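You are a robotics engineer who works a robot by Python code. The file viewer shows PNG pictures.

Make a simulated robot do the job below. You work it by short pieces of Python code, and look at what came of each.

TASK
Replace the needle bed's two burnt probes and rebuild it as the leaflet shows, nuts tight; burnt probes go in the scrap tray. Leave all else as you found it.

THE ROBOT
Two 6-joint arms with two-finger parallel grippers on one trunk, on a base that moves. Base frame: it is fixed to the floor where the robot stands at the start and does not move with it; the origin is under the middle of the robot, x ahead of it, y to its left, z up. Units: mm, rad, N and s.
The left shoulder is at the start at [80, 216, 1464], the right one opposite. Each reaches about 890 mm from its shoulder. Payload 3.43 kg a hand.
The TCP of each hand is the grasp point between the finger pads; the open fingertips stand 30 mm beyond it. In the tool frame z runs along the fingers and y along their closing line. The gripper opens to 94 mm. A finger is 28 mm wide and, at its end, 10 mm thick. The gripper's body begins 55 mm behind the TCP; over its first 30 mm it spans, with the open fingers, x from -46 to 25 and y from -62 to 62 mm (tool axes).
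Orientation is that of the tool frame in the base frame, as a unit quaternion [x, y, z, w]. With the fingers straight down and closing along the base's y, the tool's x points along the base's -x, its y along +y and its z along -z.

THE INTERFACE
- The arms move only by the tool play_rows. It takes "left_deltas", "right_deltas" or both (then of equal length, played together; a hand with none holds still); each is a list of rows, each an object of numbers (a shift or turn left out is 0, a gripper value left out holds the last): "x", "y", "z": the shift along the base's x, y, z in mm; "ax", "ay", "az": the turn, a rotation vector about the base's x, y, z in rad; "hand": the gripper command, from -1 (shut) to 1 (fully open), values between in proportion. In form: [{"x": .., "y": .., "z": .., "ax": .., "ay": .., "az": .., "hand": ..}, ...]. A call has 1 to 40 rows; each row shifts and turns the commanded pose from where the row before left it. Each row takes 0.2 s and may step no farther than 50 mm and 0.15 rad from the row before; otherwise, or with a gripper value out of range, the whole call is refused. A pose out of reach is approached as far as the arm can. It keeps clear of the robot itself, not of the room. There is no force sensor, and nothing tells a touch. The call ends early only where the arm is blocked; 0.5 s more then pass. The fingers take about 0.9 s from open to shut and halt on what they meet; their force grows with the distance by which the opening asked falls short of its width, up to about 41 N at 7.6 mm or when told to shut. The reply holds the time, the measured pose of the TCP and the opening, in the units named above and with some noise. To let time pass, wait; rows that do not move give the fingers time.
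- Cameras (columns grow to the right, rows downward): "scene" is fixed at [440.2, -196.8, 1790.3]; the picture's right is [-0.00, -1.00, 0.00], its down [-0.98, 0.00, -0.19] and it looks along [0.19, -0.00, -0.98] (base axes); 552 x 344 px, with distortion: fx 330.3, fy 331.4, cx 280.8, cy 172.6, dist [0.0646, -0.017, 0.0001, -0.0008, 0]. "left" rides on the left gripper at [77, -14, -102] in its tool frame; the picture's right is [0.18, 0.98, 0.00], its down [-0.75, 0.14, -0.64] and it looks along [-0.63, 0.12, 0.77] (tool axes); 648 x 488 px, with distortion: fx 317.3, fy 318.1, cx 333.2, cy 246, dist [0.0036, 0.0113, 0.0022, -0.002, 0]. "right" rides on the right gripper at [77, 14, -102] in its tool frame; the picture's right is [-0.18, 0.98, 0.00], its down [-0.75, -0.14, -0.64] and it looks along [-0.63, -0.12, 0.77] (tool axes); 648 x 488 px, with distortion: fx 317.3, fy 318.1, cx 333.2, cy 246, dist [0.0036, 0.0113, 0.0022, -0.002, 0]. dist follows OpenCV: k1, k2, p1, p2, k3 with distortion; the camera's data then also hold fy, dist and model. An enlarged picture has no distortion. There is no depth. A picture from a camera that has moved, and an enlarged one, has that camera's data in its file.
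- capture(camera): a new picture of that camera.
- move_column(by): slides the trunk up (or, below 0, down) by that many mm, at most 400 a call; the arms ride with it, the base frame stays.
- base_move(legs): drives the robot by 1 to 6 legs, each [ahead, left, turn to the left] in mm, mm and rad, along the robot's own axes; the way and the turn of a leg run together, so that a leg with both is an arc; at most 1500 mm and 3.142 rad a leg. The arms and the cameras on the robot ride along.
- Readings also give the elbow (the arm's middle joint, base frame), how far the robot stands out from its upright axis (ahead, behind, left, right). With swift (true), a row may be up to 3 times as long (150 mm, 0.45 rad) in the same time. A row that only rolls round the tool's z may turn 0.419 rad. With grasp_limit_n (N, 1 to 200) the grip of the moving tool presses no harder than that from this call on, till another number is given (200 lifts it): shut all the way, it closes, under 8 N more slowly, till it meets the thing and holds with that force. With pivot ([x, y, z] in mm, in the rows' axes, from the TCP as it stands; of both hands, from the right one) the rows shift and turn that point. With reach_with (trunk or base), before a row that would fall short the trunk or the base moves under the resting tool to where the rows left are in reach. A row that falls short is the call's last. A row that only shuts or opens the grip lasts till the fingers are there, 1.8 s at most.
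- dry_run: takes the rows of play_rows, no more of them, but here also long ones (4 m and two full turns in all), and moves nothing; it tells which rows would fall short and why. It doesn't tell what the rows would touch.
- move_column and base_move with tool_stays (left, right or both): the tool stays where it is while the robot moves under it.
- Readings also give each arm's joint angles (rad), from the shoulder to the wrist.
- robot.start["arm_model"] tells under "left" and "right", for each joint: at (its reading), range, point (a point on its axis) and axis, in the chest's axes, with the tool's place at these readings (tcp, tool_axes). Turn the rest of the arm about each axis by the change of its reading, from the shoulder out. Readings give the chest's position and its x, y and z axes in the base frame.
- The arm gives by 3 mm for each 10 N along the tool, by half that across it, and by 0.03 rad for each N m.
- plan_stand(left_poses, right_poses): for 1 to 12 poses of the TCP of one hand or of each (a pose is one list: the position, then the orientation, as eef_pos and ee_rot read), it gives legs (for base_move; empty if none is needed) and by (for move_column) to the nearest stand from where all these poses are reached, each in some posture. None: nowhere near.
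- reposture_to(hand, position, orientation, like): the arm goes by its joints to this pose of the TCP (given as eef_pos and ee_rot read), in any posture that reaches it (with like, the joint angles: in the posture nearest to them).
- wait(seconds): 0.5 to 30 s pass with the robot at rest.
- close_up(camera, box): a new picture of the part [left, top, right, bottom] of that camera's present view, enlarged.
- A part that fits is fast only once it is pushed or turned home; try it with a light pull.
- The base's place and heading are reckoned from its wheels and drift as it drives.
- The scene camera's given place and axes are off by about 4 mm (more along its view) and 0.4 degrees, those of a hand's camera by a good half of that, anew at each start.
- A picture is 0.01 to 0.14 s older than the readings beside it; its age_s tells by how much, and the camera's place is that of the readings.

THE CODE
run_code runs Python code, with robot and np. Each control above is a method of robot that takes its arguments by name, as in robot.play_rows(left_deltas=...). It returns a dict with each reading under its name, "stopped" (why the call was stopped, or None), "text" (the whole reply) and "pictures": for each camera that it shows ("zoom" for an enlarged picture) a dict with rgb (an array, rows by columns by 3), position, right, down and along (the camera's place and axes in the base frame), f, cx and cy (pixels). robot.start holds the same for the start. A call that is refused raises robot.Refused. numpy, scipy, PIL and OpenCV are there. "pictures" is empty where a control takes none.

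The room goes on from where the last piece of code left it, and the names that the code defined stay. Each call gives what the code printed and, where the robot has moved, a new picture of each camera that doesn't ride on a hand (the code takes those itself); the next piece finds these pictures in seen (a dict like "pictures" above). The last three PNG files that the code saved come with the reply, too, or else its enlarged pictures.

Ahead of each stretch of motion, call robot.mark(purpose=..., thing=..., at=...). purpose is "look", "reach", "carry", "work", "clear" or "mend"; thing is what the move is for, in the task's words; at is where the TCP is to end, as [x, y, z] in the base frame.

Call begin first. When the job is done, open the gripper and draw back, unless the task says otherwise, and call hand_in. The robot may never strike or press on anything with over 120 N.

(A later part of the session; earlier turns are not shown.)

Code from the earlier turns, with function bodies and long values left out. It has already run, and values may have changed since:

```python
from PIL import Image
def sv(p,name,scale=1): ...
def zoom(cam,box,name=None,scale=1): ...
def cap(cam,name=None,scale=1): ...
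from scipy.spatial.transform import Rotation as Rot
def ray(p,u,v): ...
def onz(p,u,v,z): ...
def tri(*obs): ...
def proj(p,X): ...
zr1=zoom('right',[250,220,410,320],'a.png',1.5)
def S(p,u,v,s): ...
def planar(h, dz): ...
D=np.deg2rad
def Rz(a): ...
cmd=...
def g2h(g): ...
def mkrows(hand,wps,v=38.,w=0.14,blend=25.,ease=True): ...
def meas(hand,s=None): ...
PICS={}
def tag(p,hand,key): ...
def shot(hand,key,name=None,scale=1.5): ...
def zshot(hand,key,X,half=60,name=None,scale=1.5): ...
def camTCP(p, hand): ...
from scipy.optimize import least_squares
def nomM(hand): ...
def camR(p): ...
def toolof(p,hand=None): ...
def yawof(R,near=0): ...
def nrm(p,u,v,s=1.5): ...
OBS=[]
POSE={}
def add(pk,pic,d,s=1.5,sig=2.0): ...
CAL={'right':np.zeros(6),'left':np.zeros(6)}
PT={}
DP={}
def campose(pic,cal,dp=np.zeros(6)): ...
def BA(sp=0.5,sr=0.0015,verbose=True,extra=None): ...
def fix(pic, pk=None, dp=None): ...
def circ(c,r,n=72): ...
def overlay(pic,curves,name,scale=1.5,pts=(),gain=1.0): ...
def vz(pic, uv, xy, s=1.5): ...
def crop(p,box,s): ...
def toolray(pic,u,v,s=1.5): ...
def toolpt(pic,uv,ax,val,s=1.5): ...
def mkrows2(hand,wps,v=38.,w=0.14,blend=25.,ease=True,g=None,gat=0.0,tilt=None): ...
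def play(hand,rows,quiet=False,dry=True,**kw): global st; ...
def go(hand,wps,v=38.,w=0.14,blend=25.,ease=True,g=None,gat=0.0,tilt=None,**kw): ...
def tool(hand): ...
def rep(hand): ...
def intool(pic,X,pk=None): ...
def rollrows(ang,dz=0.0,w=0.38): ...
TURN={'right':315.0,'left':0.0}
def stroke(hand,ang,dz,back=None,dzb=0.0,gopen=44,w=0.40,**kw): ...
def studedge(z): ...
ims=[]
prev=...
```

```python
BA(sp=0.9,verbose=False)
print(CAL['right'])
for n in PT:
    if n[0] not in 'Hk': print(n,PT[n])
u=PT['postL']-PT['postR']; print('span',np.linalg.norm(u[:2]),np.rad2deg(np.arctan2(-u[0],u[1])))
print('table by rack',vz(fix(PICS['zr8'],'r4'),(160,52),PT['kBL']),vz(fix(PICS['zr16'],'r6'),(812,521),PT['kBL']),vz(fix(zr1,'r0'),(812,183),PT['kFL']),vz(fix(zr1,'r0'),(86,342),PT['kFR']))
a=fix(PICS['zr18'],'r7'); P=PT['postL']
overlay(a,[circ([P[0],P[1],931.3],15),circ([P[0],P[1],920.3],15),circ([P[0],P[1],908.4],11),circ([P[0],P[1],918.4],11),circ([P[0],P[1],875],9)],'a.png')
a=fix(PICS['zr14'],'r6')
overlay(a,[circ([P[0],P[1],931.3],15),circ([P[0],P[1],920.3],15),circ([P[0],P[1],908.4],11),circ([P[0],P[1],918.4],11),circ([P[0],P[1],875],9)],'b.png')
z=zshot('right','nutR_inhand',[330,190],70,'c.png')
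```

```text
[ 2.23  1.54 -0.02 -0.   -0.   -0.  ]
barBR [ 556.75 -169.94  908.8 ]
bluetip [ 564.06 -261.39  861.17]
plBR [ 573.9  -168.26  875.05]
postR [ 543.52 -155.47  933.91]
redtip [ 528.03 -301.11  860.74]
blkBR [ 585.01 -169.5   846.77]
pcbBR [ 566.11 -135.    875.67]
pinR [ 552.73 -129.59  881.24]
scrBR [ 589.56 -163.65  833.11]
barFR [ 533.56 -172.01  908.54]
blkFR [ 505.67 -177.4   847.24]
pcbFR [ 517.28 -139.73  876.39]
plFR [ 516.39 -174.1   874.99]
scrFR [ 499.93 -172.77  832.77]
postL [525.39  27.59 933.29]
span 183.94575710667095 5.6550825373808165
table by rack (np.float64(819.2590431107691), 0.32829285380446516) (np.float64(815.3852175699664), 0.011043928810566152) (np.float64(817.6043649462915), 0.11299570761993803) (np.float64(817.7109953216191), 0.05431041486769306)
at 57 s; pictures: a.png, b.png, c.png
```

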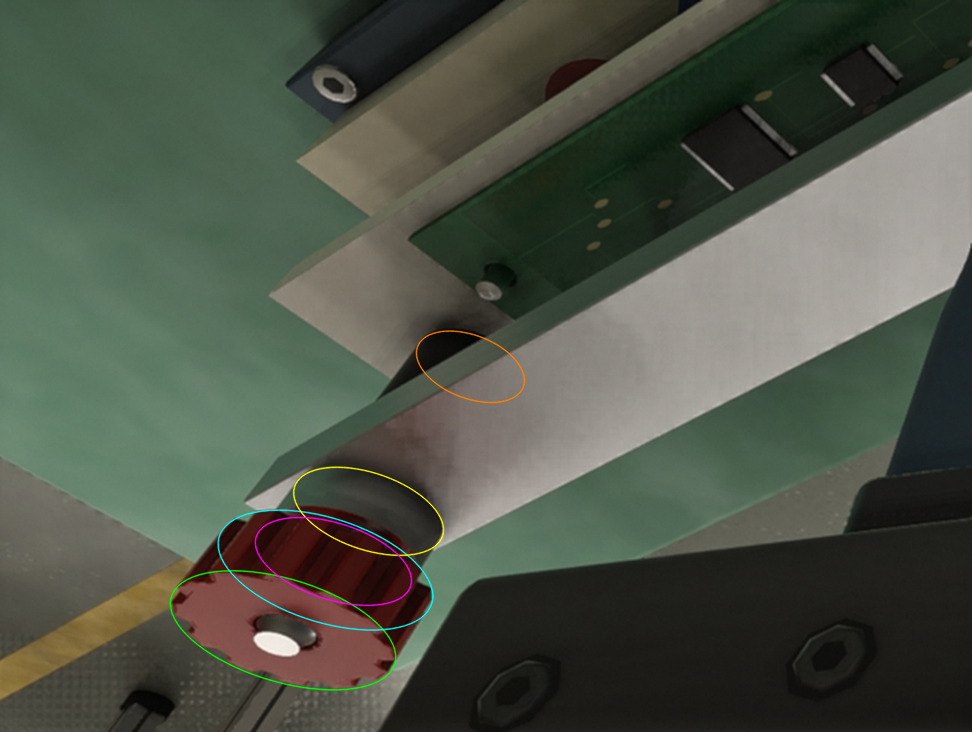

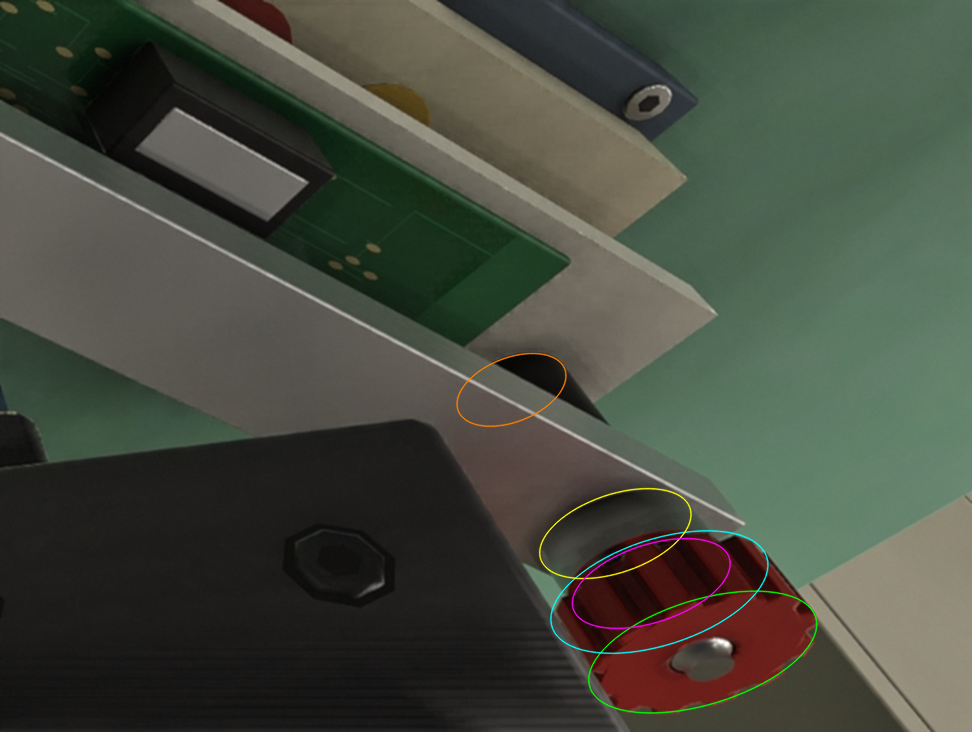

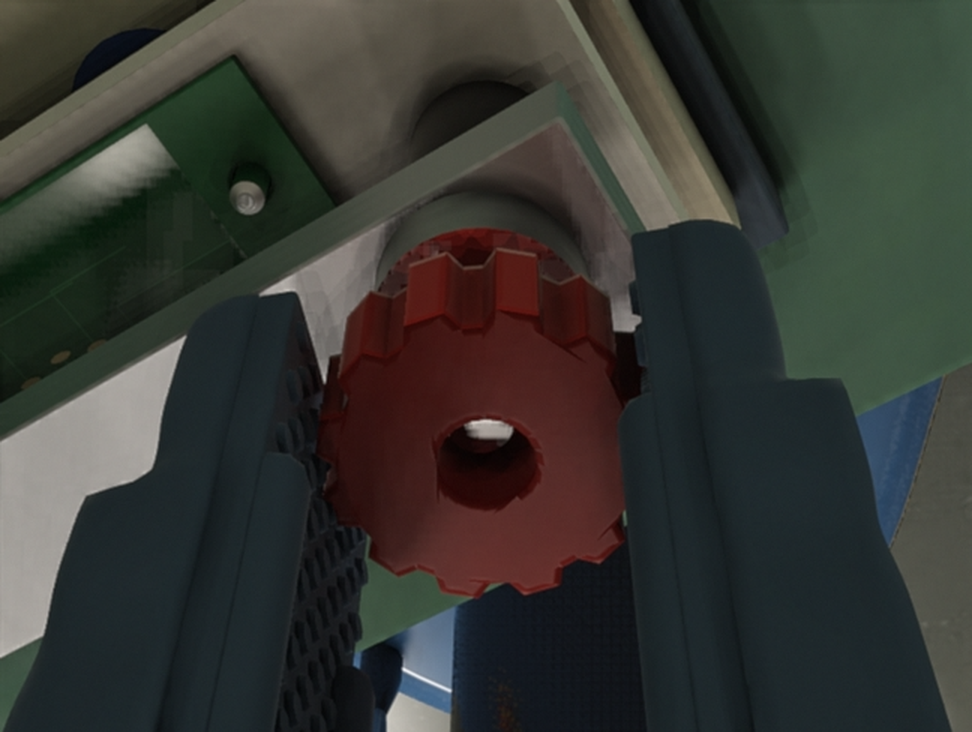

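```python
ZT=817.2; AX=D(5.7)
print(toolpt(PICS['nutR_inhand'],(489,463),0,1.2))
zin=toolpt(PICS['nutR_inhand'],(489,463),0,1.2)[2]
SPOT={'nutR':np.array([665,-345.]),'washR':np.array([660,-290.]),'spacR':np.array([655,-238.])}
YR=AX+D(90); YL=AX-D(90)
zt=ZT+14.8+zin+1.2
print(zt)
robot.mark(purpose='carry',thing='right nut',at=[665,-345,zt])
go('right',[dict(dp=[0,0,20],v=14,b=6),dict(p=[600,-262,975],yaw=D(125),b=40),dict(p=[665,-345,zt+40],yaw=YR,b=20),dict(p=[665,-345,zt+2],v=16)])
z=zshot('right','t1',[330,190],70,'a.png'); shot('right','r8','b.png')
```

```text
[ 1.2   0.26 19.13]
852.3258987700211
right t=59.8 cmd [ 665.   -345.    854.33] yaw 95.70 | cam-cmd [2.06 0.29 0.82] dyaw -0.22 tilt [-4.5  -0.25] | eef-cmd [ 0.9  -0.9   0.67] -0.11 gap 28.9 q [0.316, 0.183, 0.0, 1.337, -0.002, -1.524, -1.984] chest 1462.7
at 60 s; pictures: scene, a.png, b.png
```

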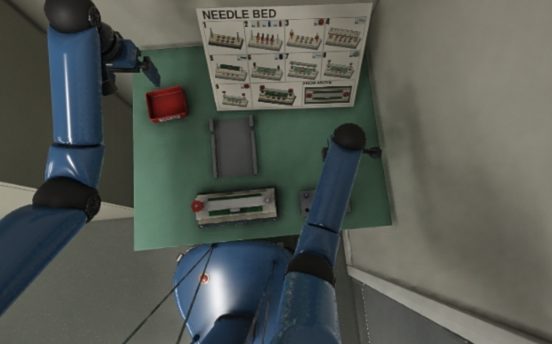

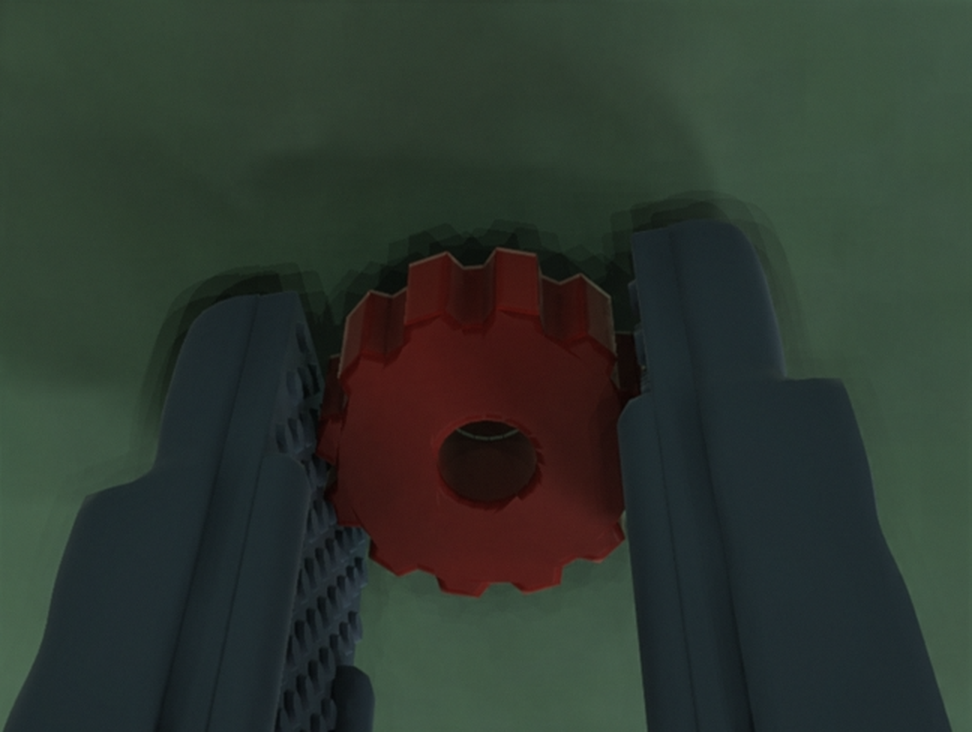

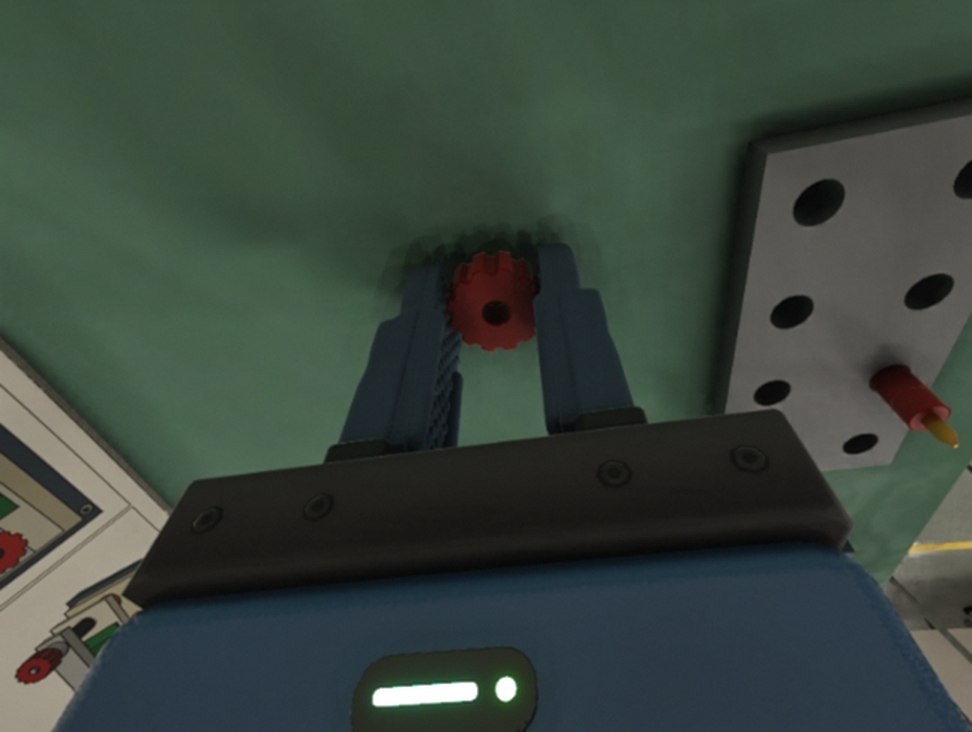

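```python
add('r8',PICS['r8'],dict(Hb4=(819,202),Hb3=(792,312),Hb2=(772,392),Hf3=(929,292),Hf1=(860,444),kBR=(766,154),redtip=(956,445)),sig=1.0)
BA(sp=0.9,verbose=False); print(DP['r8'],CAL['right'])
t=toolof(PICS['r8'])[0]+DP['r8'][:3]; print(t, vz(fix(PICS['r8'],'r8'),(752,142),PT['kBR']))
p=PICS['t1']; print('bore',toolpt(p,(489,503),0,1.2-4.2),toolpt(p,(489,438),0,1.2-4.2),toolpt(p,(489,419),0,1.2+4.2))
print('lobe',toolpt(p,(517,250),0,16),toolpt(p,(517,315),0,16))
```

```text
[-0.58 -0.16  0.22  0.    0.    0.  ] [ 2.56  1.51 -0.01  0.   -0.   -0.  ]
[ 666.48 -344.87  855.37] (np.float64(818.2105317929907), 0.45912348322689434)
bore [-3.   -0.49 19.58] [-3.   -0.56 30.29] [ 5.4   1.09 19.85]
lobe [16.    5.49 28.98] [16.    5.41 17.5 ]
at 60 s; pictures: none, as the robot has not moved
```

```python
play('right',[dict(z=-4.5),dict(z=-2.5)],quiet=True)
robot.mark(purpose='clear',thing='right nut',at=[665,-345,880])
play('right',[dict(hand=g2h(42))])
z=zshot('right','nutR_down',[330,190],70,'a.png')
robot.mark(purpose='reach',thing='right washer',at=[542,-156,941])
go('right',[dict(dp=[0,0,60],b=35),dict(p=[580,-215,985],b=40),dict(p=[541.5,-156,978],b=8),dict(p=[541.5,-156,968],v=15)])
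z=zshot('right','w1',PT['postR'],60,'b.png'); shot('right','r9','c.png')
```

```text
right t=61.3 cmd [ 665.   -345.    847.33] yaw 95.70 | cam-cmd [-0.4   0.94  3.11] dyaw -0.13 tilt [-3.97 -1.8 ] | eef-cmd [-0.7  -0.6   1.97] -0.02 gap 42.1 q [0.316, 0.183, 0.0, 1.319, -0.002, -1.504, -1.984] chest 1463.6
right t=63.8 cmd [ 541.5 -156.   968. ] yaw 95.70 | cam-cmd [ 2.44  0.37 -0.8 ] dyaw -0.13 tilt [-4.56 -3.49] | eef-cmd [ 0.3 -0.3 -1. ] -0.11 gap 42.6 q [-0.216, -0.188, 0.0, 2.105, -0.002, -1.92, -1.452] chest 1463.8
at 64 s; pictures: scene, a.png, b.png, c.png
```

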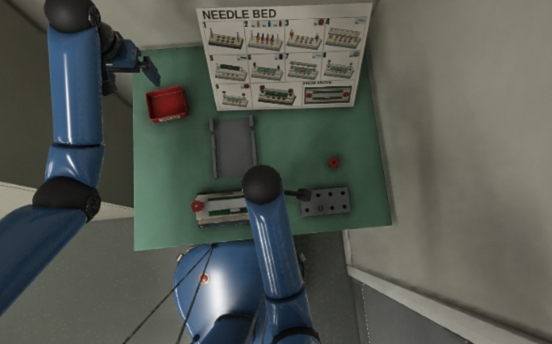

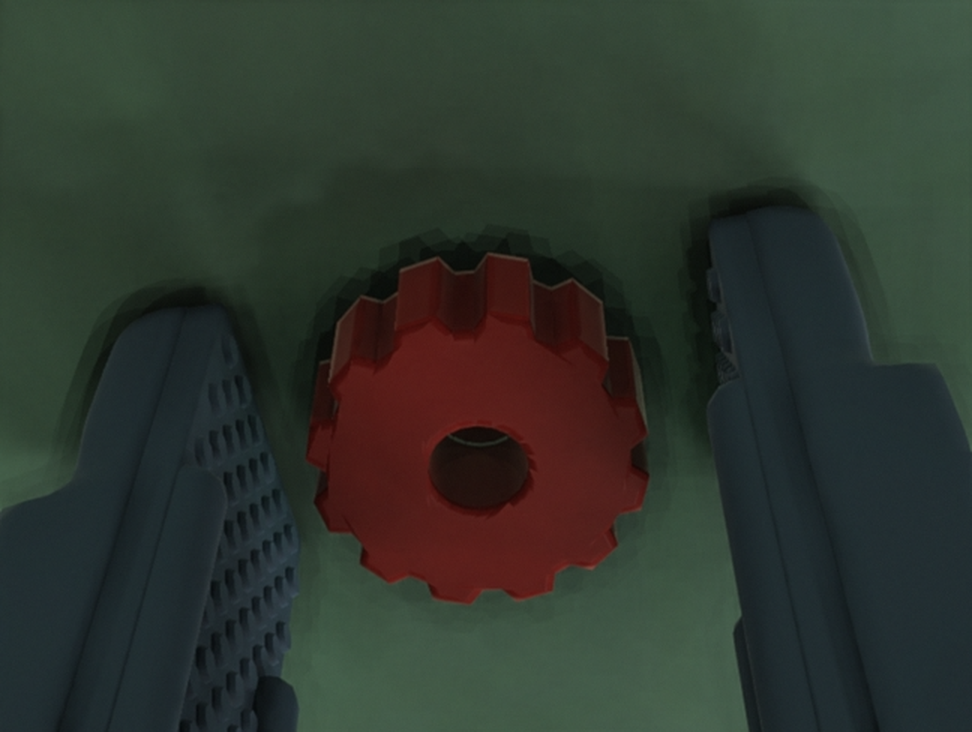

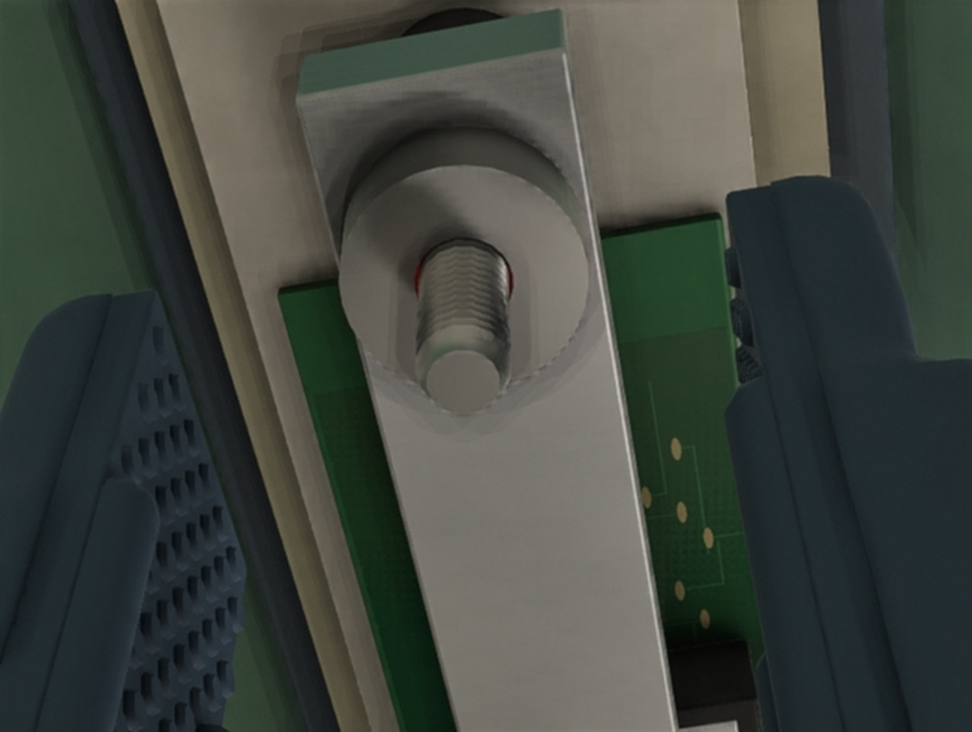

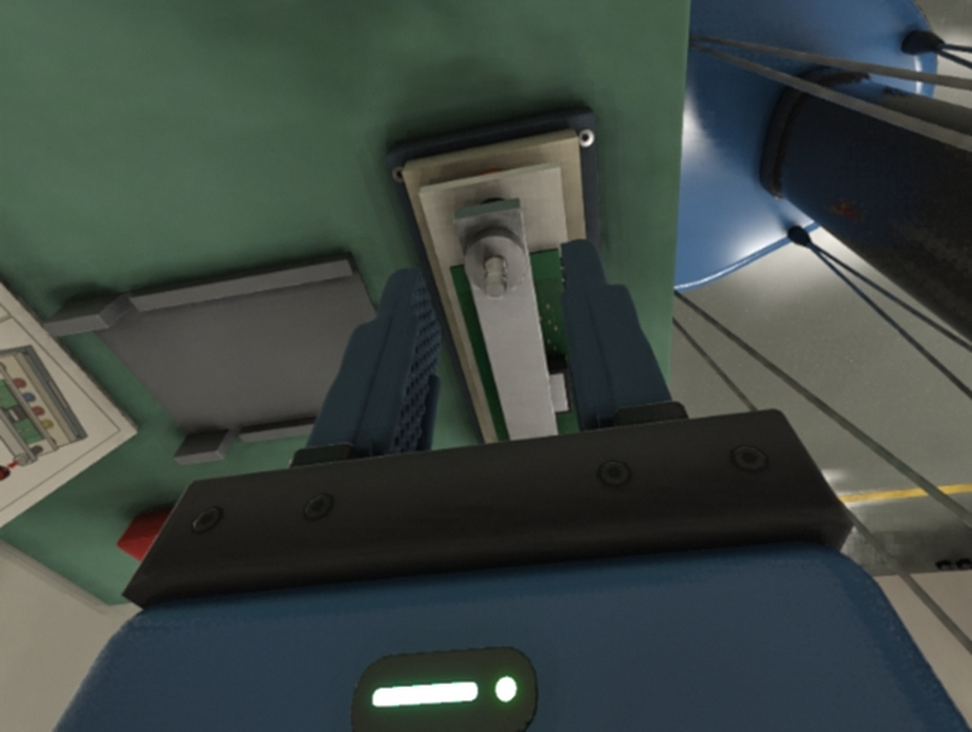

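```python
add('r9',PICS['w1'],dict(postR=(463,382),barBR=(299,96),barFR=(566,51),pcbBR=(279,292),pcbFR=(721,218)))
add('r9',PICS['r9'],dict(scrFR=(586.5,137),plBR=(420,192),plFR=(560,167),blkBR=(404,169),blkFR=(578,137)),sig=1.2)
BA(sp=0.9,verbose=False); print(DP['r9'],CAL['right'],PT['postR'],PT['barBR'],PT['barFR'])
a=fix(PICS['w1'],'r9'); P=PT['postR']
print('washer top',vz(a,(464,281),P))
overlay(a,[circ([P[0],P[1],917.5],11),circ([P[0],P[1],908.6],11),circ([P[0],P[1],917.5],4.3),circ(P,2.9),circ(P-[0,0,2],4)],'a.png')
z=zshot('right','rest1',[135,240],85,'b.png')
print('TCP',toolof(PICS['r9'])[0]+DP['r9'][:3]-cmd['right']['p'], intool(PICS['r9'],[P[0],P[1],917.5],'r9'))
```

```text
[-0.26  0.74  0.38  0.   -0.    0.  ] [ 2.29  1.59 -0.02  0.   -0.   -0.  ] [ 543.65 -155.52  933.59] [ 556.85 -170.04  908.3 ] [ 533.58 -172.16  908.37]
washer top (np.float64(916.3952715989552), 0.09652505252622276)
TCP [ 2.18  1.11 -0.42] [ 0.48 -0.13 50.08]
at 64 s; pictures: a.png, b.png
```

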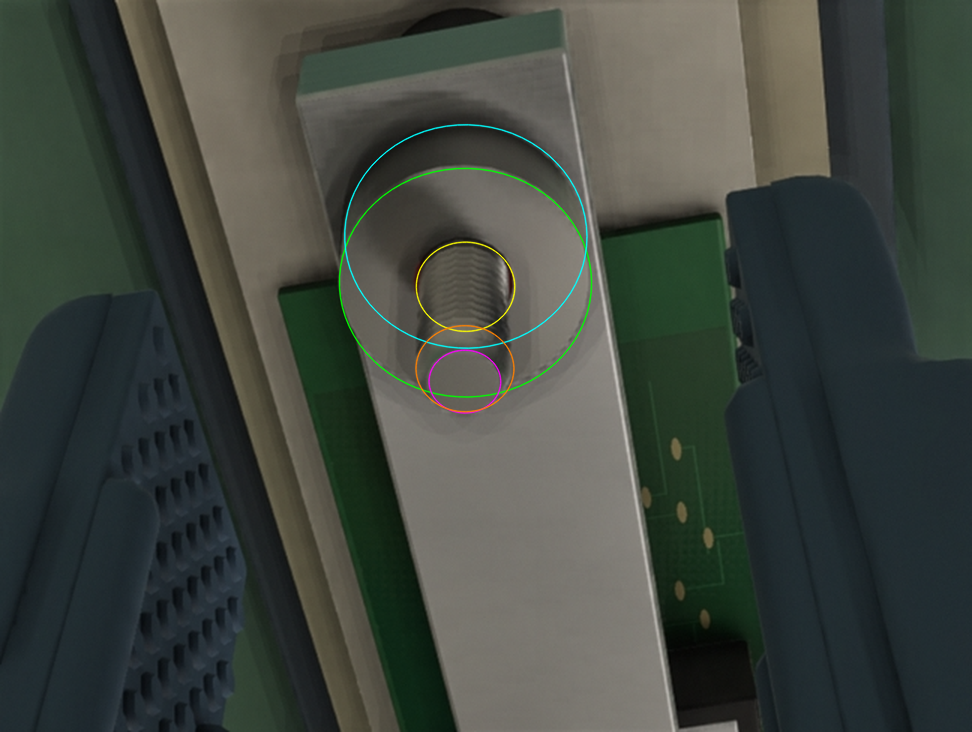

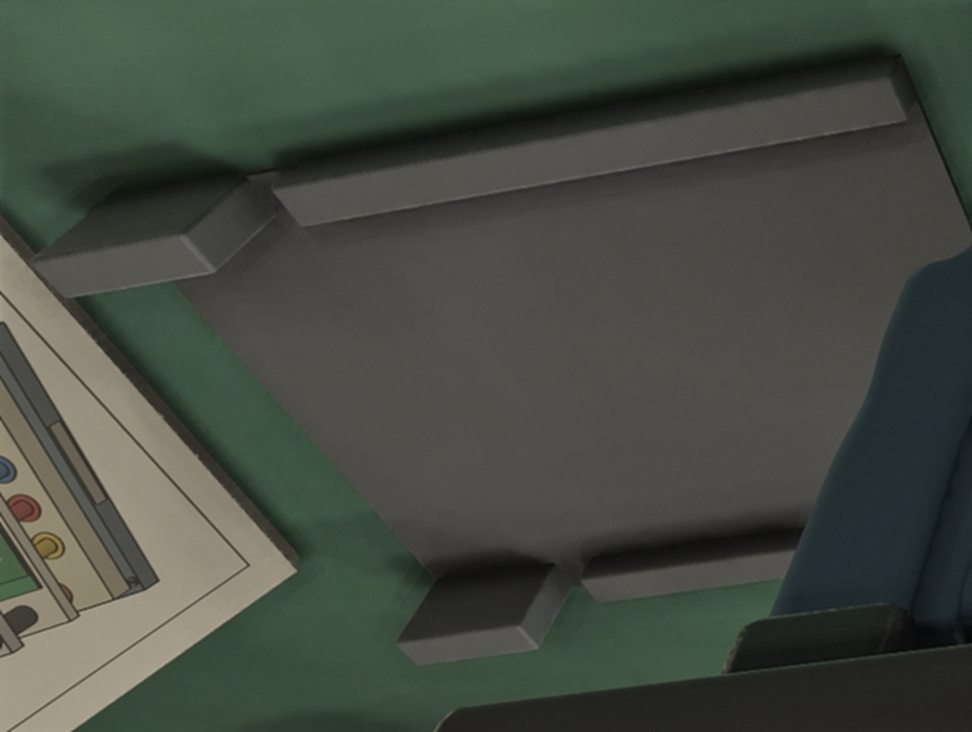

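```python
add('r9',PICS['rest1'],dict(railFRo=(890,77),railFRi=(906,121),railBRo=(273,190),railBRi=(303,226),blkR_fo=(186,234),blkR_fi=(215,271),blkR_bo=(34,260),blkR_bi=(67,297),blkL_fi=(521,624),blkL_fo=(536,649),blkL_bi=(398,644),blkL_bo=(415,665),railBLi=(581,579),railBLo=(597,602)))
go('right',[dict(p=[541.5,-156.2,940.4])],v=14)
play('right',[dict(hand=-1)])
z=zshot('right','washR_grip',[330,190],60,'a.png')
```

```text
right t=64.9 cmd [ 541.5 -156.2  940.4] yaw 95.70 | cam-cmd [ 1.05 -0.25 -0.17] dyaw -0.09 tilt [-4.81 -1.8 ] | eef-cmd [ 0.6 -0.7  0.8] -0.02 gap 42.6 q [-0.211, -0.202, 0.0, 2.03, 0.0, -1.831, -1.457] chest 1463.8
right t=65.9 cmd [ 541.5 -156.2  940.4] yaw 95.70 | cam-cmd [ 1.31 -0.25 -0.48] dyaw -0.06 tilt [-4.84 -1.87] | eef-cmd [ 0.8 -0.7  0.5] -0.02 gap 23.7 q [-0.211, -0.202, 0.0, 2.028, 0.0, -1.831, -1.459] chest 1463.8
at 66 s; pictures: scene, a.png
```

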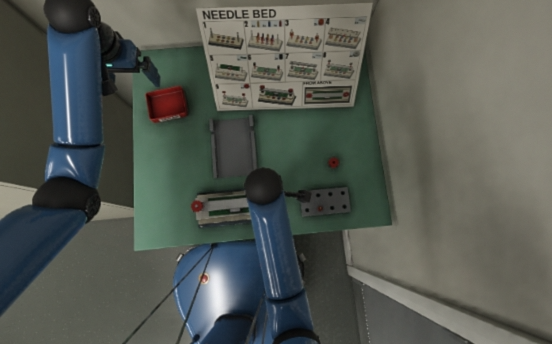

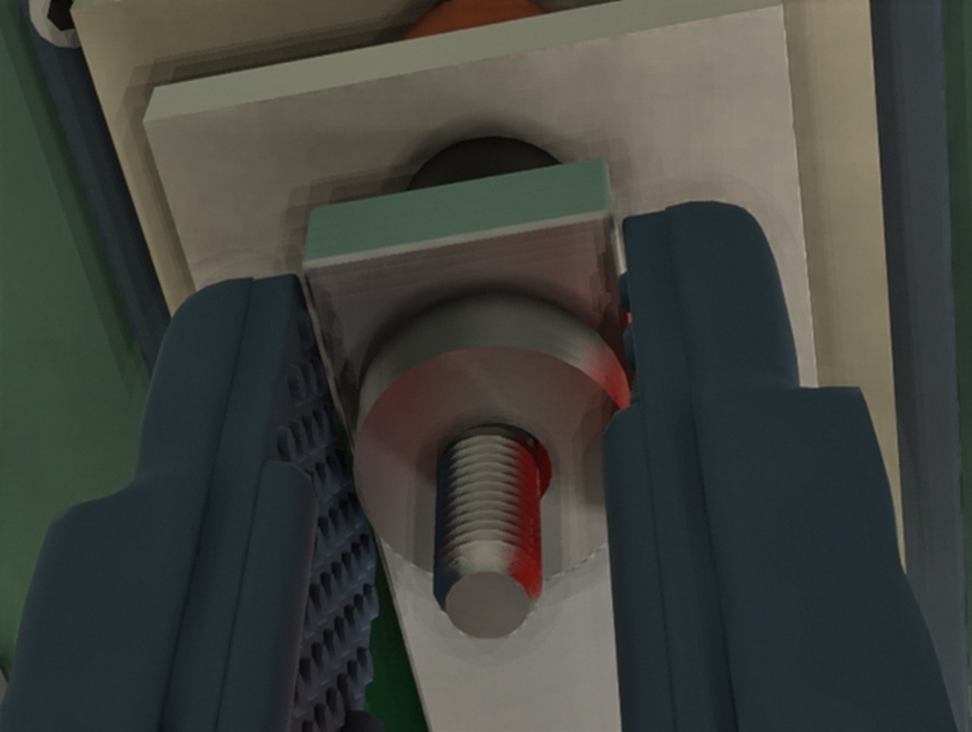

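```python
p=PICS['washR_grip']
print(toolpt(p,(299,276),2,30),toolpt(p,(622,219),2,30))
p2=PICS['nutR_inhand']; print('on nut',toolpt(p2,(295,292),2,30),toolpt(p2,(632,236),2,30))
add('r10',p,dict(postR=(488,605),barBR=(304,266),barFR=(612,211),plBR=(144,121),plFR=(783,6),blkBR=(72,8)))
BA(sp=0.9,verbose=False); print(DP['r10'])
for n in ['postR','barBR','barFR']: print(n,intool(p,PT[n],'r10'))
st=robot.wait(seconds=0.5); rep('right')
z=zshot('right','washR_grip2',[330,190],35,'a.png')
```

```text
[ 14.64 -11.73  30.  ] [14.82 12.88 30.  ]
on nut [ 14.84 -14.44  30.  ] [14.74 15.42 30.  ]
[ 0.92  0.02  0.04 -0.    0.    0.  ]
postR [-0.97  0.03  6.44]
barBR [ 14.69 -11.74  31.75]
barFR [14.8  11.84 31.38]
right t=66.4 cmd [ 541.5 -156.2  940.4] yaw 95.70 | cam-cmd [ 1.31 -0.25 -0.48] dyaw -0.06 tilt [-4.84 -1.87] | eef-cmd [ 0.8 -0.7  0.5] -0.02 gap 23.7 q [-0.211, -0.202, 0.0, 2.028, 0.0, -1.831, -1.459] chest 1463.8
at 66 s; pictures: scene, a.png
```

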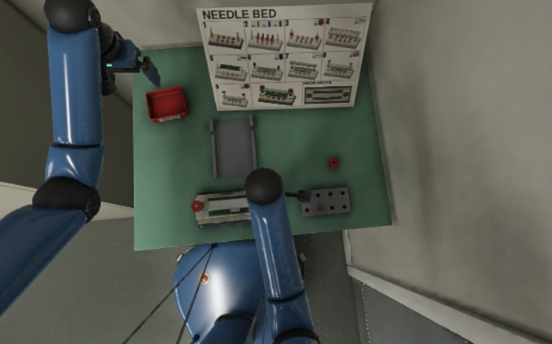

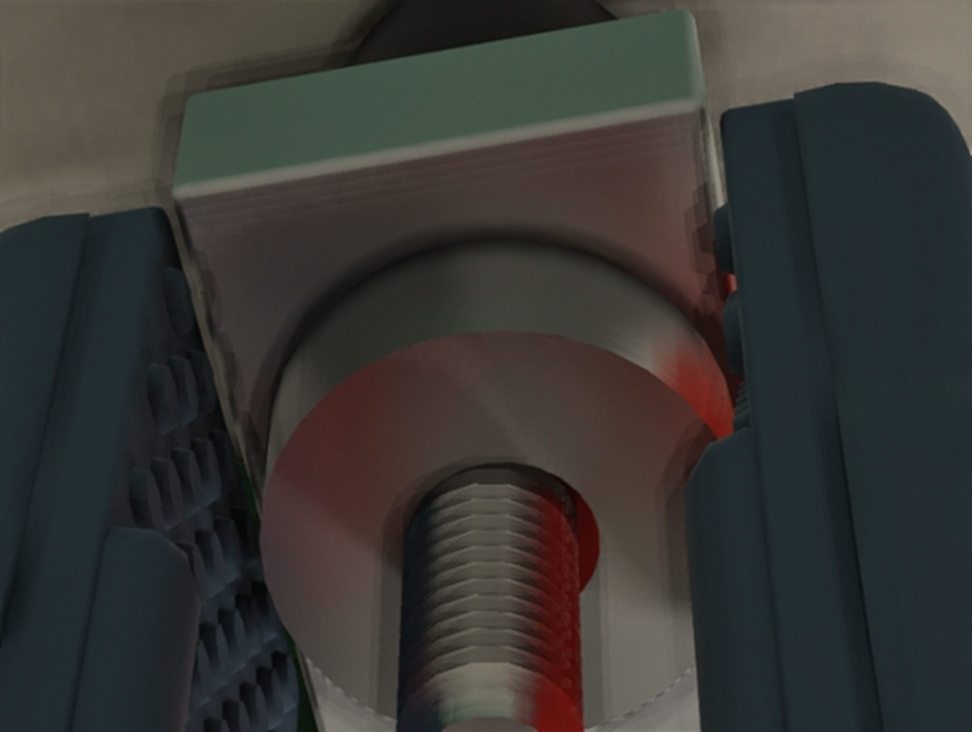

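```python
robot.mark(purpose='carry',thing='right washer',at=[660,-290,850])
play('right',[dict(z=2.5)])
z=zshot('right','washR_grip3',[330,190],35,'a.png')
```

```text
right t=66.9 cmd [ 541.5 -156.2  942.9] yaw 95.70 | cam-cmd [ 2.89 -0.75 -1.66] dyaw -0.02 tilt [-6.47 -2.83] | eef-cmd [ 1.8 -2.  -0.7] 0.05 gap 23.7 q [-0.211, -0.201, 0.0, 2.033, 0.0, -1.838, -1.459] chest 1463.7
at 67 s; pictures: scene, a.png
```

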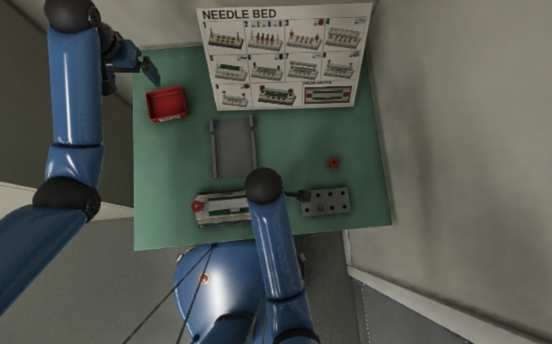

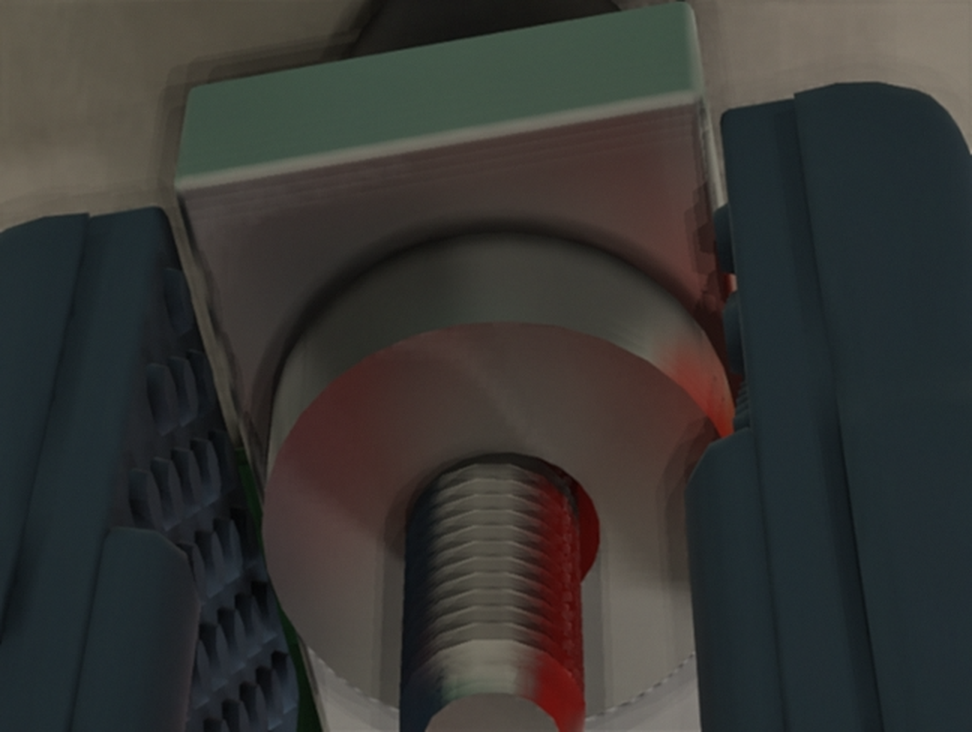

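```python
import inspect
CALPRIOR=np.array([0,0,-3.,0,0,0, 0,0,0,0,0,0]); CALSD=np.array([2,2,.3,.004,.004,.004,2,2,2,.004,.004,.004])
def BA(sp=0.9,sr=0.0015,verbose=False,extra=None):
    names=sorted({o[1] for o in OBS}); names=[n for n in names if len({o[0] for o in OBS if o[1]==n})>=2]
    obs=[o for o in OBS if o[1] in names]; pks=list(POSE)
    X0=[]
    for n in names:
        if n in PT: X0.append(PT[n]); continue
        A=np.zeros((3,3));b=np.zeros(3)
        for o in obs:
            if o[1]==n:
                c,R=campose(POSE[o[0]],CAL[POSE[o[0]]['hand']]); d=R@np.r_[o[2],1]; d/=np.linalg.norm(d); M=np.eye(3)-np.outer(d,d); A+=M;b+=M@c
        X0.append(np.linalg.solve(A,b))
    x0=np.r_[CAL['right'],CAL['left'],np.ravel([DP.get(k,np.zeros(6)) for k in pks]),np.ravel(X0)]
    ip=np.array([pks.index(o[0]) for o in obs]); ix=np.array([names.index(o[1]) for o in obs]); xn=np.array([o[2] for o in obs]); sg=np.array([o[3] for o in obs])
    base=[toolof(POSE[k]) for k in pks]; nm={h:nomM(h) for h in CAL}; hs=[POSE[k]['hand'] for k in pks]
    BT=np.array([b[0] for b in base]); BR=np.array([b[1] for b in base]); hi=np.array([0 if h=='right' else 1 for h in hs])
    SP=np.array([[3,3,1,.003,.003,.005] if k in('r0','l0') else [sp]*3+[sr]*3 for k in pks])
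    def f(x):
        cal=x[:12].reshape(2,6); dp=x[12:12+6*len(pks)].reshape(-1,6); X=x[12+6*len(pks):].reshape(-1,3)
        Rc=Rot.from_rotvec(cal[:,3:]).as_matrix()@np.array([nm['right'][0],nm['left'][0]]); tc=cal[:,:3]+np.array([nm['right'][1],nm['left'][1]])
        R=Rot.from_rotvec(dp[:,3:]).as_matrix()@BR
        C=BT+dp[:,:3]+np.einsum('nij,nj->ni',R,tc[hi]); RR=R@Rc[hi]
        c=np.einsum('nij,ni->nj',RR[ip],X[ix]-C[ip]); r=(c[:,:2]/c[:,2:]-xn)/sg[:,None]
        ex=extra(dict(zip(names,X))) if extra else []
        return np.r_[r.ravel(),(dp/SP).ravel(),(x[:12]-CALPRIOR)/CALSD,ex]
    s=least_squares(f,x0,loss='soft_l1',f_scale=2.0,x_scale='jac'); x=s.x
    cov=np.linalg.inv(s.jac.T@s.jac); sd=np.sqrt(np.diag(cov))
    CAL['right']=x[:6].copy();CAL['left']=x[6:12].copy()
    for i,k in enumerate(pks): DP[k]=x[12+6*i:18+6*i].copy()
    for i,n in enumerate(names): PT[n]=x[12+6*len(pks)+3*i:][:3].copy()
    r=f(x)[:2*len(obs)].reshape(-1,2); sc_=np.array([1,1,1,1e3,1e3,1e3])
    print('rms %.2f'%np.sqrt((r**2).mean()),'worst',[(obs[i][0],obs[i][1],round(float(np.linalg.norm(r[i])),1)) for i in np.argsort(-np.linalg.norm(r,axis=1))[:4]])
    print('calR',CAL['right']*sc_,'calL',CAL['left']*sc_,'sdL',sd[6:12]*sc_)
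    if verbose:
        for k in pks: print(' dp',k,DP[k]*sc_)
        for i,n in enumerate(names): print(' ',n,PT[n],'sd',sd[12+6*len(pks)+3*i:][:3])
BA(); print(PT['postR'],PT['barFR']); ZT=820.3
robot.mark(purpose='mend',thing='right washer',at=[541.8,-156,943.5])
play('right',[dict(hand=g2h(32)),dict(z=0.7)])
z=zshot('right','washR_grip4',[330,190],60,'a.png')
add('r11',z,{})
```

```text
rms 0.53 worst [('r9', 'blkBR', 2.3), ('r3', 'plBR', 2.2), ('r10', 'barFR', 1.9), ('r1', 'plBR', 1.6)]
calR [ 2.34  1.43 -3.    0.23 -0.39 -2.68] calL [-0.  0.  0. -0.  0. -0.] sdL [2. 2. 2. 4. 4. 4.]
[ 543.57 -155.49  936.49] [ 533.24 -172.39  911.63]
right t=68.2 cmd [ 541.5 -156.2  943.6] yaw 95.70 | cam-cmd [ 1.04 -0.33  1.27] dyaw -0.07 tilt [-5.67 -2.55] | eef-cmd [ 2.3 -1.1  0. ] -0.02 gap 31.5 q [-0.211, -0.202, 0.0, 2.039, 0.0, -1.843, -1.459] chest 1463.8
at 68 s; pictures: scene, a.png
```

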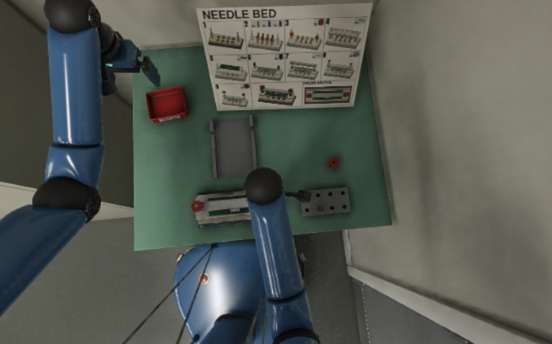

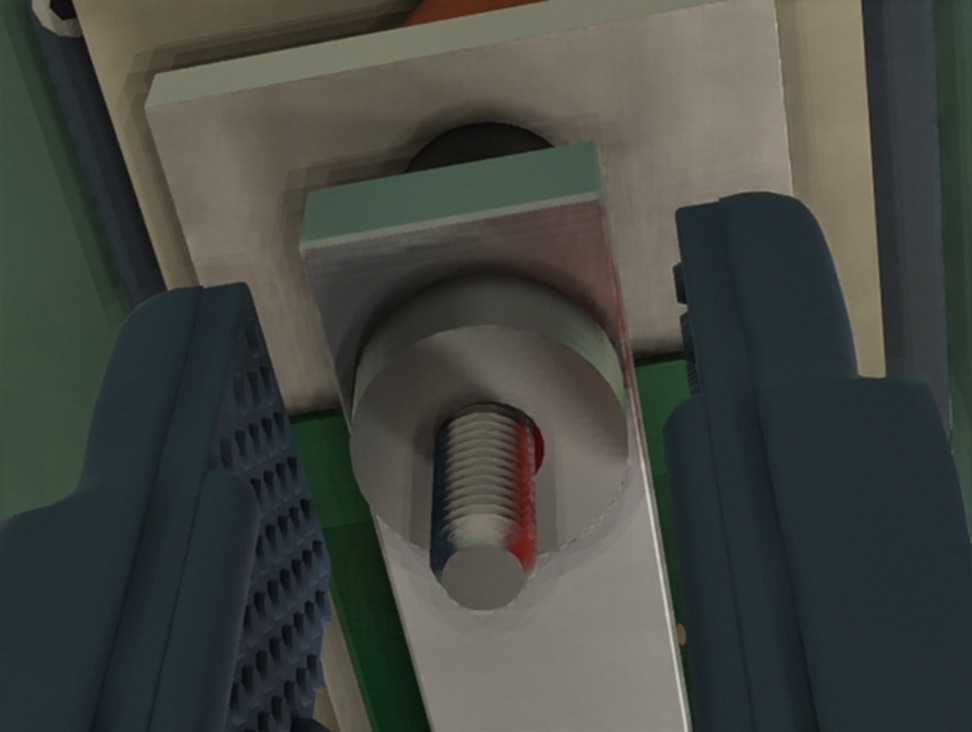

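```python
def locate(obs,sp=1.0,sr=0.0015,pr=True):
    # obs: list of (pic, {name or xyz-tuple: uv}); returns dp and true TCP pose
    pic=obs[0][0]; O=[]
    for p,d in obs:
        for n,uv in d.items(): O.append((PT[n] if isinstance(n,str) else np.array(n,float),nrm(p,*uv),np.hypot(2/1.5/p['f'],0.0005)))
    def f(x):
        c,R=campose(pic,CAL[pic['hand']],x); r=[]
        for X,xn,s in O:
            k=R.T@(X-c); r+=list((k[:2]/k[2]-xn)/s)
        return np.r_[r,x/np.array([sp]*3+[sr]*3)]
    s=least_squares(f,np.zeros(6),x_scale=[1,1,1,.002,.002,.002]); x=s.x
    t,R=toolof(pic); t=t+x[:3]; R=Rot.from_rotvec(x[3:]).as_matrix()@R
    if pr: print('locate res',s.fun[:2*len(O)],'TCP',t,'-cmd',t-pic['cmd']['p'],'yaw',round(np.rad2deg(yawof(R,pic['cmd']['yaw'])),2),'tilt',R[:2,2]*1000)
    return x,t,R
POSE.pop('r11')
x,t,R=locate([(PICS['washR_grip4'],dict(postR=(483,577),barBR=(301,248),barFR=(601,193),plBR=(145,107)))])
print('tips over bar',t[2]-30-PT['barFR'][2])
if 0.8<t[2]-30-PT['barFR'][2]<3.6:
    play('right',[dict(hand=-1)])
    z=zshot('right','washR_grip5',[330,190],60,'a.png')
```

```text
locate res [ 0.49 -0.36 -0.39 -1.06 -0.44  0.95  0.23  0.42] TCP [ 543.22 -156.75  943.89] -cmd [ 1.72 -0.55  0.29] yaw 95.63 tilt [-5.6  -2.34]
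tips over bar 2.2584424683570887
right t=69.2 cmd [ 541.5 -156.2  943.6] yaw 95.70 | cam-cmd [1.96 0.05 0.64] dyaw 0.00 tilt [-5.46 -2.84] | eef-cmd [ 0.7 -1.4  0.1] -0.02 gap 20.4 q [-0.211, -0.201, 0.0, 2.04, 0.0, -1.845, -1.459] chest 1463.8
at 69 s; pictures: scene, a.png
```

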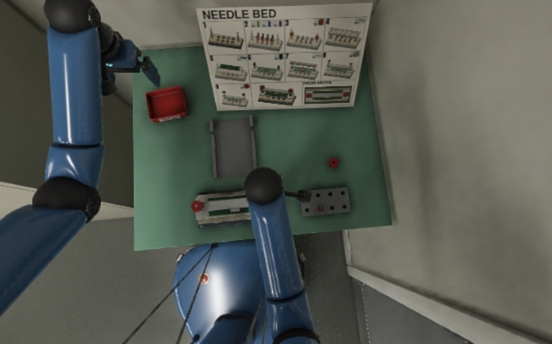

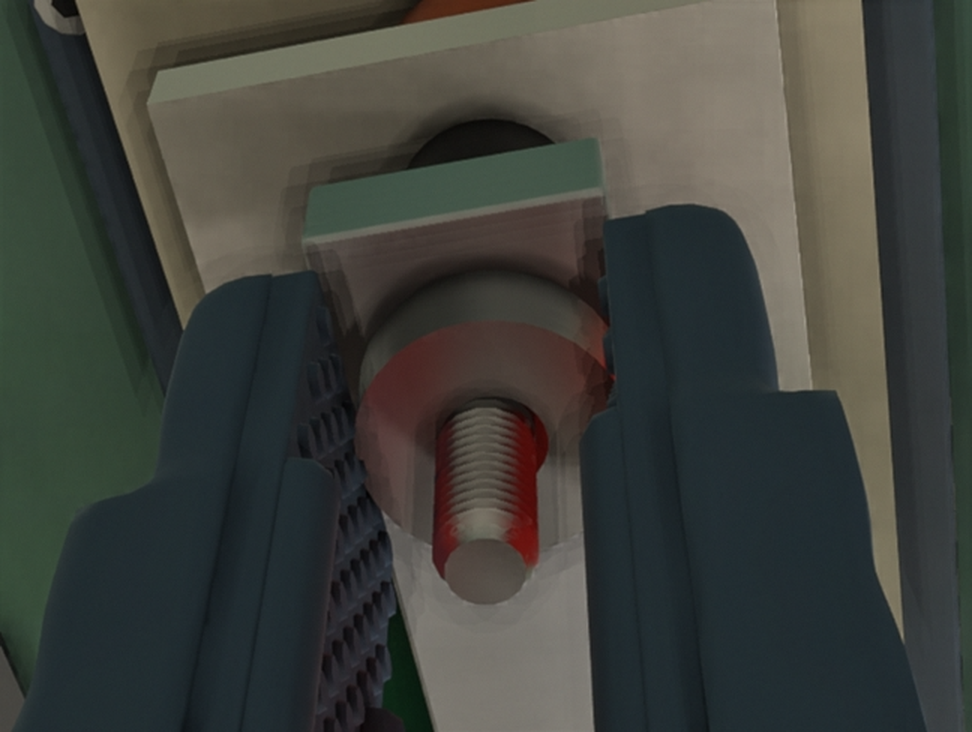

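```python
robot.mark(purpose='carry',thing='right washer',at=[660,-290,852])
go('right',[dict(dp=[0,0,38],v=14,b=6),dict(p=[605,-228,972],b=40),dict(p=[660,-290,892],b=20),dict(p=[660,-290,855],v=16)])
z=zshot('right','t2',[330,190],60,'a.png'); shot('right','r12','b.png')
```

```text
right t=72.0 cmd [ 660. -290.  855.] yaw 95.70 | cam-cmd [-0.41  1.39  0.72] dyaw -0.08 tilt [-6.26 -0.46] | eef-cmd [-0.1 -0.5  1.2] -0.02 gap 20.4 q [0.188, 0.124, 0.0, 1.412, -0.002, -1.541, -1.857] chest 1463.8
at 72 s; pictures: scene, a.png, b.png
```

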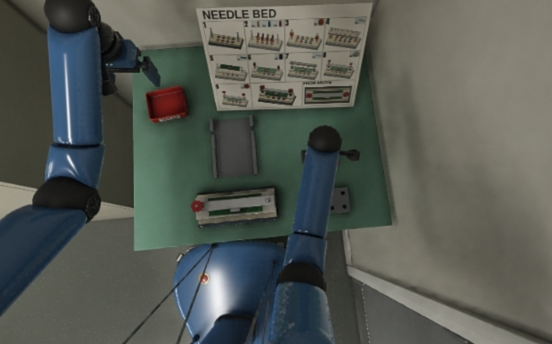

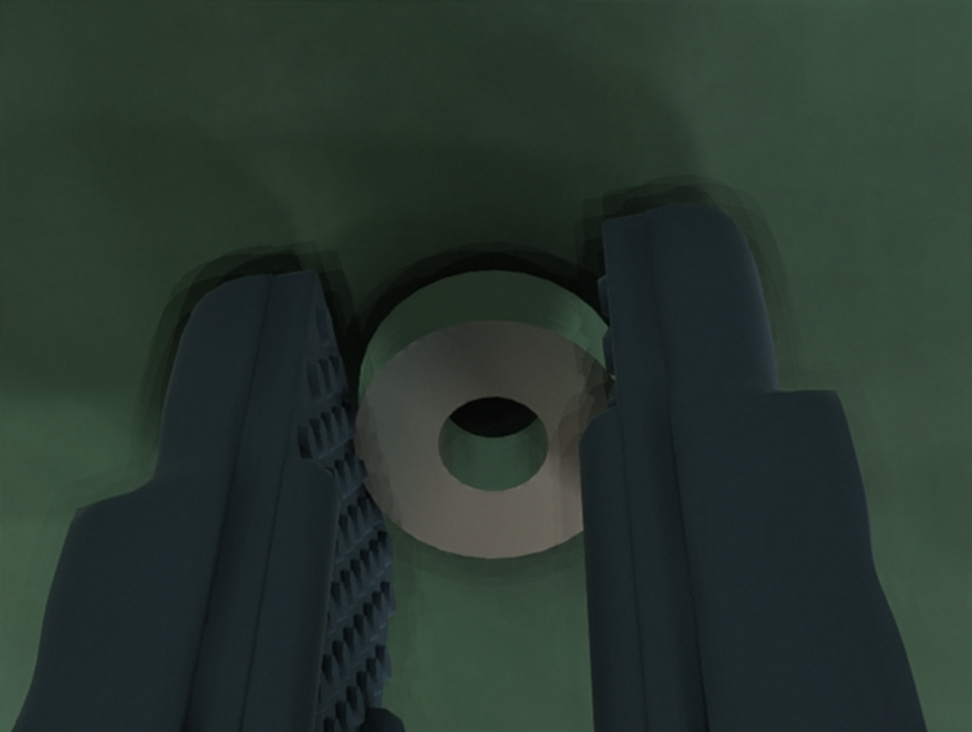

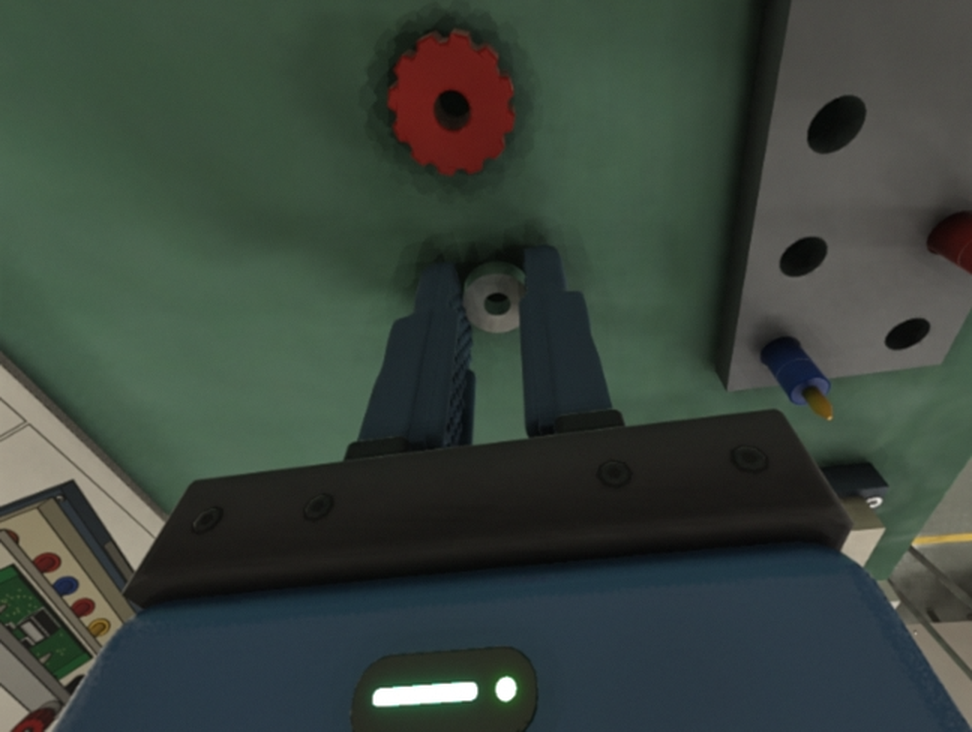

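```python
add('r12',PICS['r12'],dict(Hb3=(836,124),Hb2=(803,256),Hf1=(907,334),kBL=(728,391),kFL=(941,364),bluetip=(830,418),scrFR=(874,502)),sig=1.0)
play('right',[dict(z=-3.2)],quiet=True)
robot.mark(purpose='clear',thing='right washer',at=[620,-235,960])
play('right',[dict(hand=g2h(40))])
z=zshot('right','washR_down',[330,190],60,'a.png')
go('right',[dict(dp=[0,0,55],b=35),dict(p=[610,-240,965])],tilt=(-0.004,-0.001))
shot('right','r13')
t,y,R=tool('left'); cmd['left']['p']=t.copy(); cmd['left']['yaw']=0.0; print(t)
robot.mark(purpose='reach',thing='left nut',at=[525,27,953])
go('left',[dict(p=[690,125,1010],yaw=D(-100))],g=60)
shot('left','l2','b.png')
go('left',[dict(p=[570,62,988],yaw=D(-165))])
shot('left','l3','c.png')
```

```text
right t=73.3 cmd [ 660.  -290.   851.8] yaw 95.70 | cam-cmd [-0.46 -0.03 -0.36] dyaw 0.04 tilt [-7.15 -2.73] | eef-cmd [ 0.3 -0.3 -0.8] -0.02 gap 39.8 q [0.187, 0.127, 0.0, 1.398, -0.002, -1.531, -1.857] chest 1463.1
right t=74.8 cmd [ 610. -240.  965.] yaw 95.70 | cam-cmd [-1.33 -1.3  -1.  ] dyaw 0.01 tilt [0.68 2.52] | eef-cmd [-2.1 -1.  -0.9] -0.02 gap 39.8 q [0.077, -0.026, 0.0, 1.932, 0.003, -1.904, -1.747] chest 1463.1
[ 809.33  155.04 1080.98]
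left t=78.1 cmd [ 690.  125. 1010.] yaw -100.00 | cam-cmd [ 1.23  2.61 -1.45] dyaw 0.04 tilt [ 1.19 -0.67] | eef-cmd [ 0.3  2.7 -1.1] -0.14 gap 59.9 q [-0.208, 0.241, 0.0, 1.744, 0.002, -1.983, -1.538] chest 1463.1
left t=80.5 cmd [570.  62. 988.] yaw -165.00 | cam-cmd [-0.28  0.27  0.29] dyaw -0.23 tilt [2.15 1.61] | eef-cmd [-1.3  0.1  1.1] -0.18 gap 59.9 q [-0.473, -0.019, 0.0, 2.0, -0.002, -1.981, -2.412] chest 1463.1
at 80 s; pictures: scene, a.png, b.png, c.png
```

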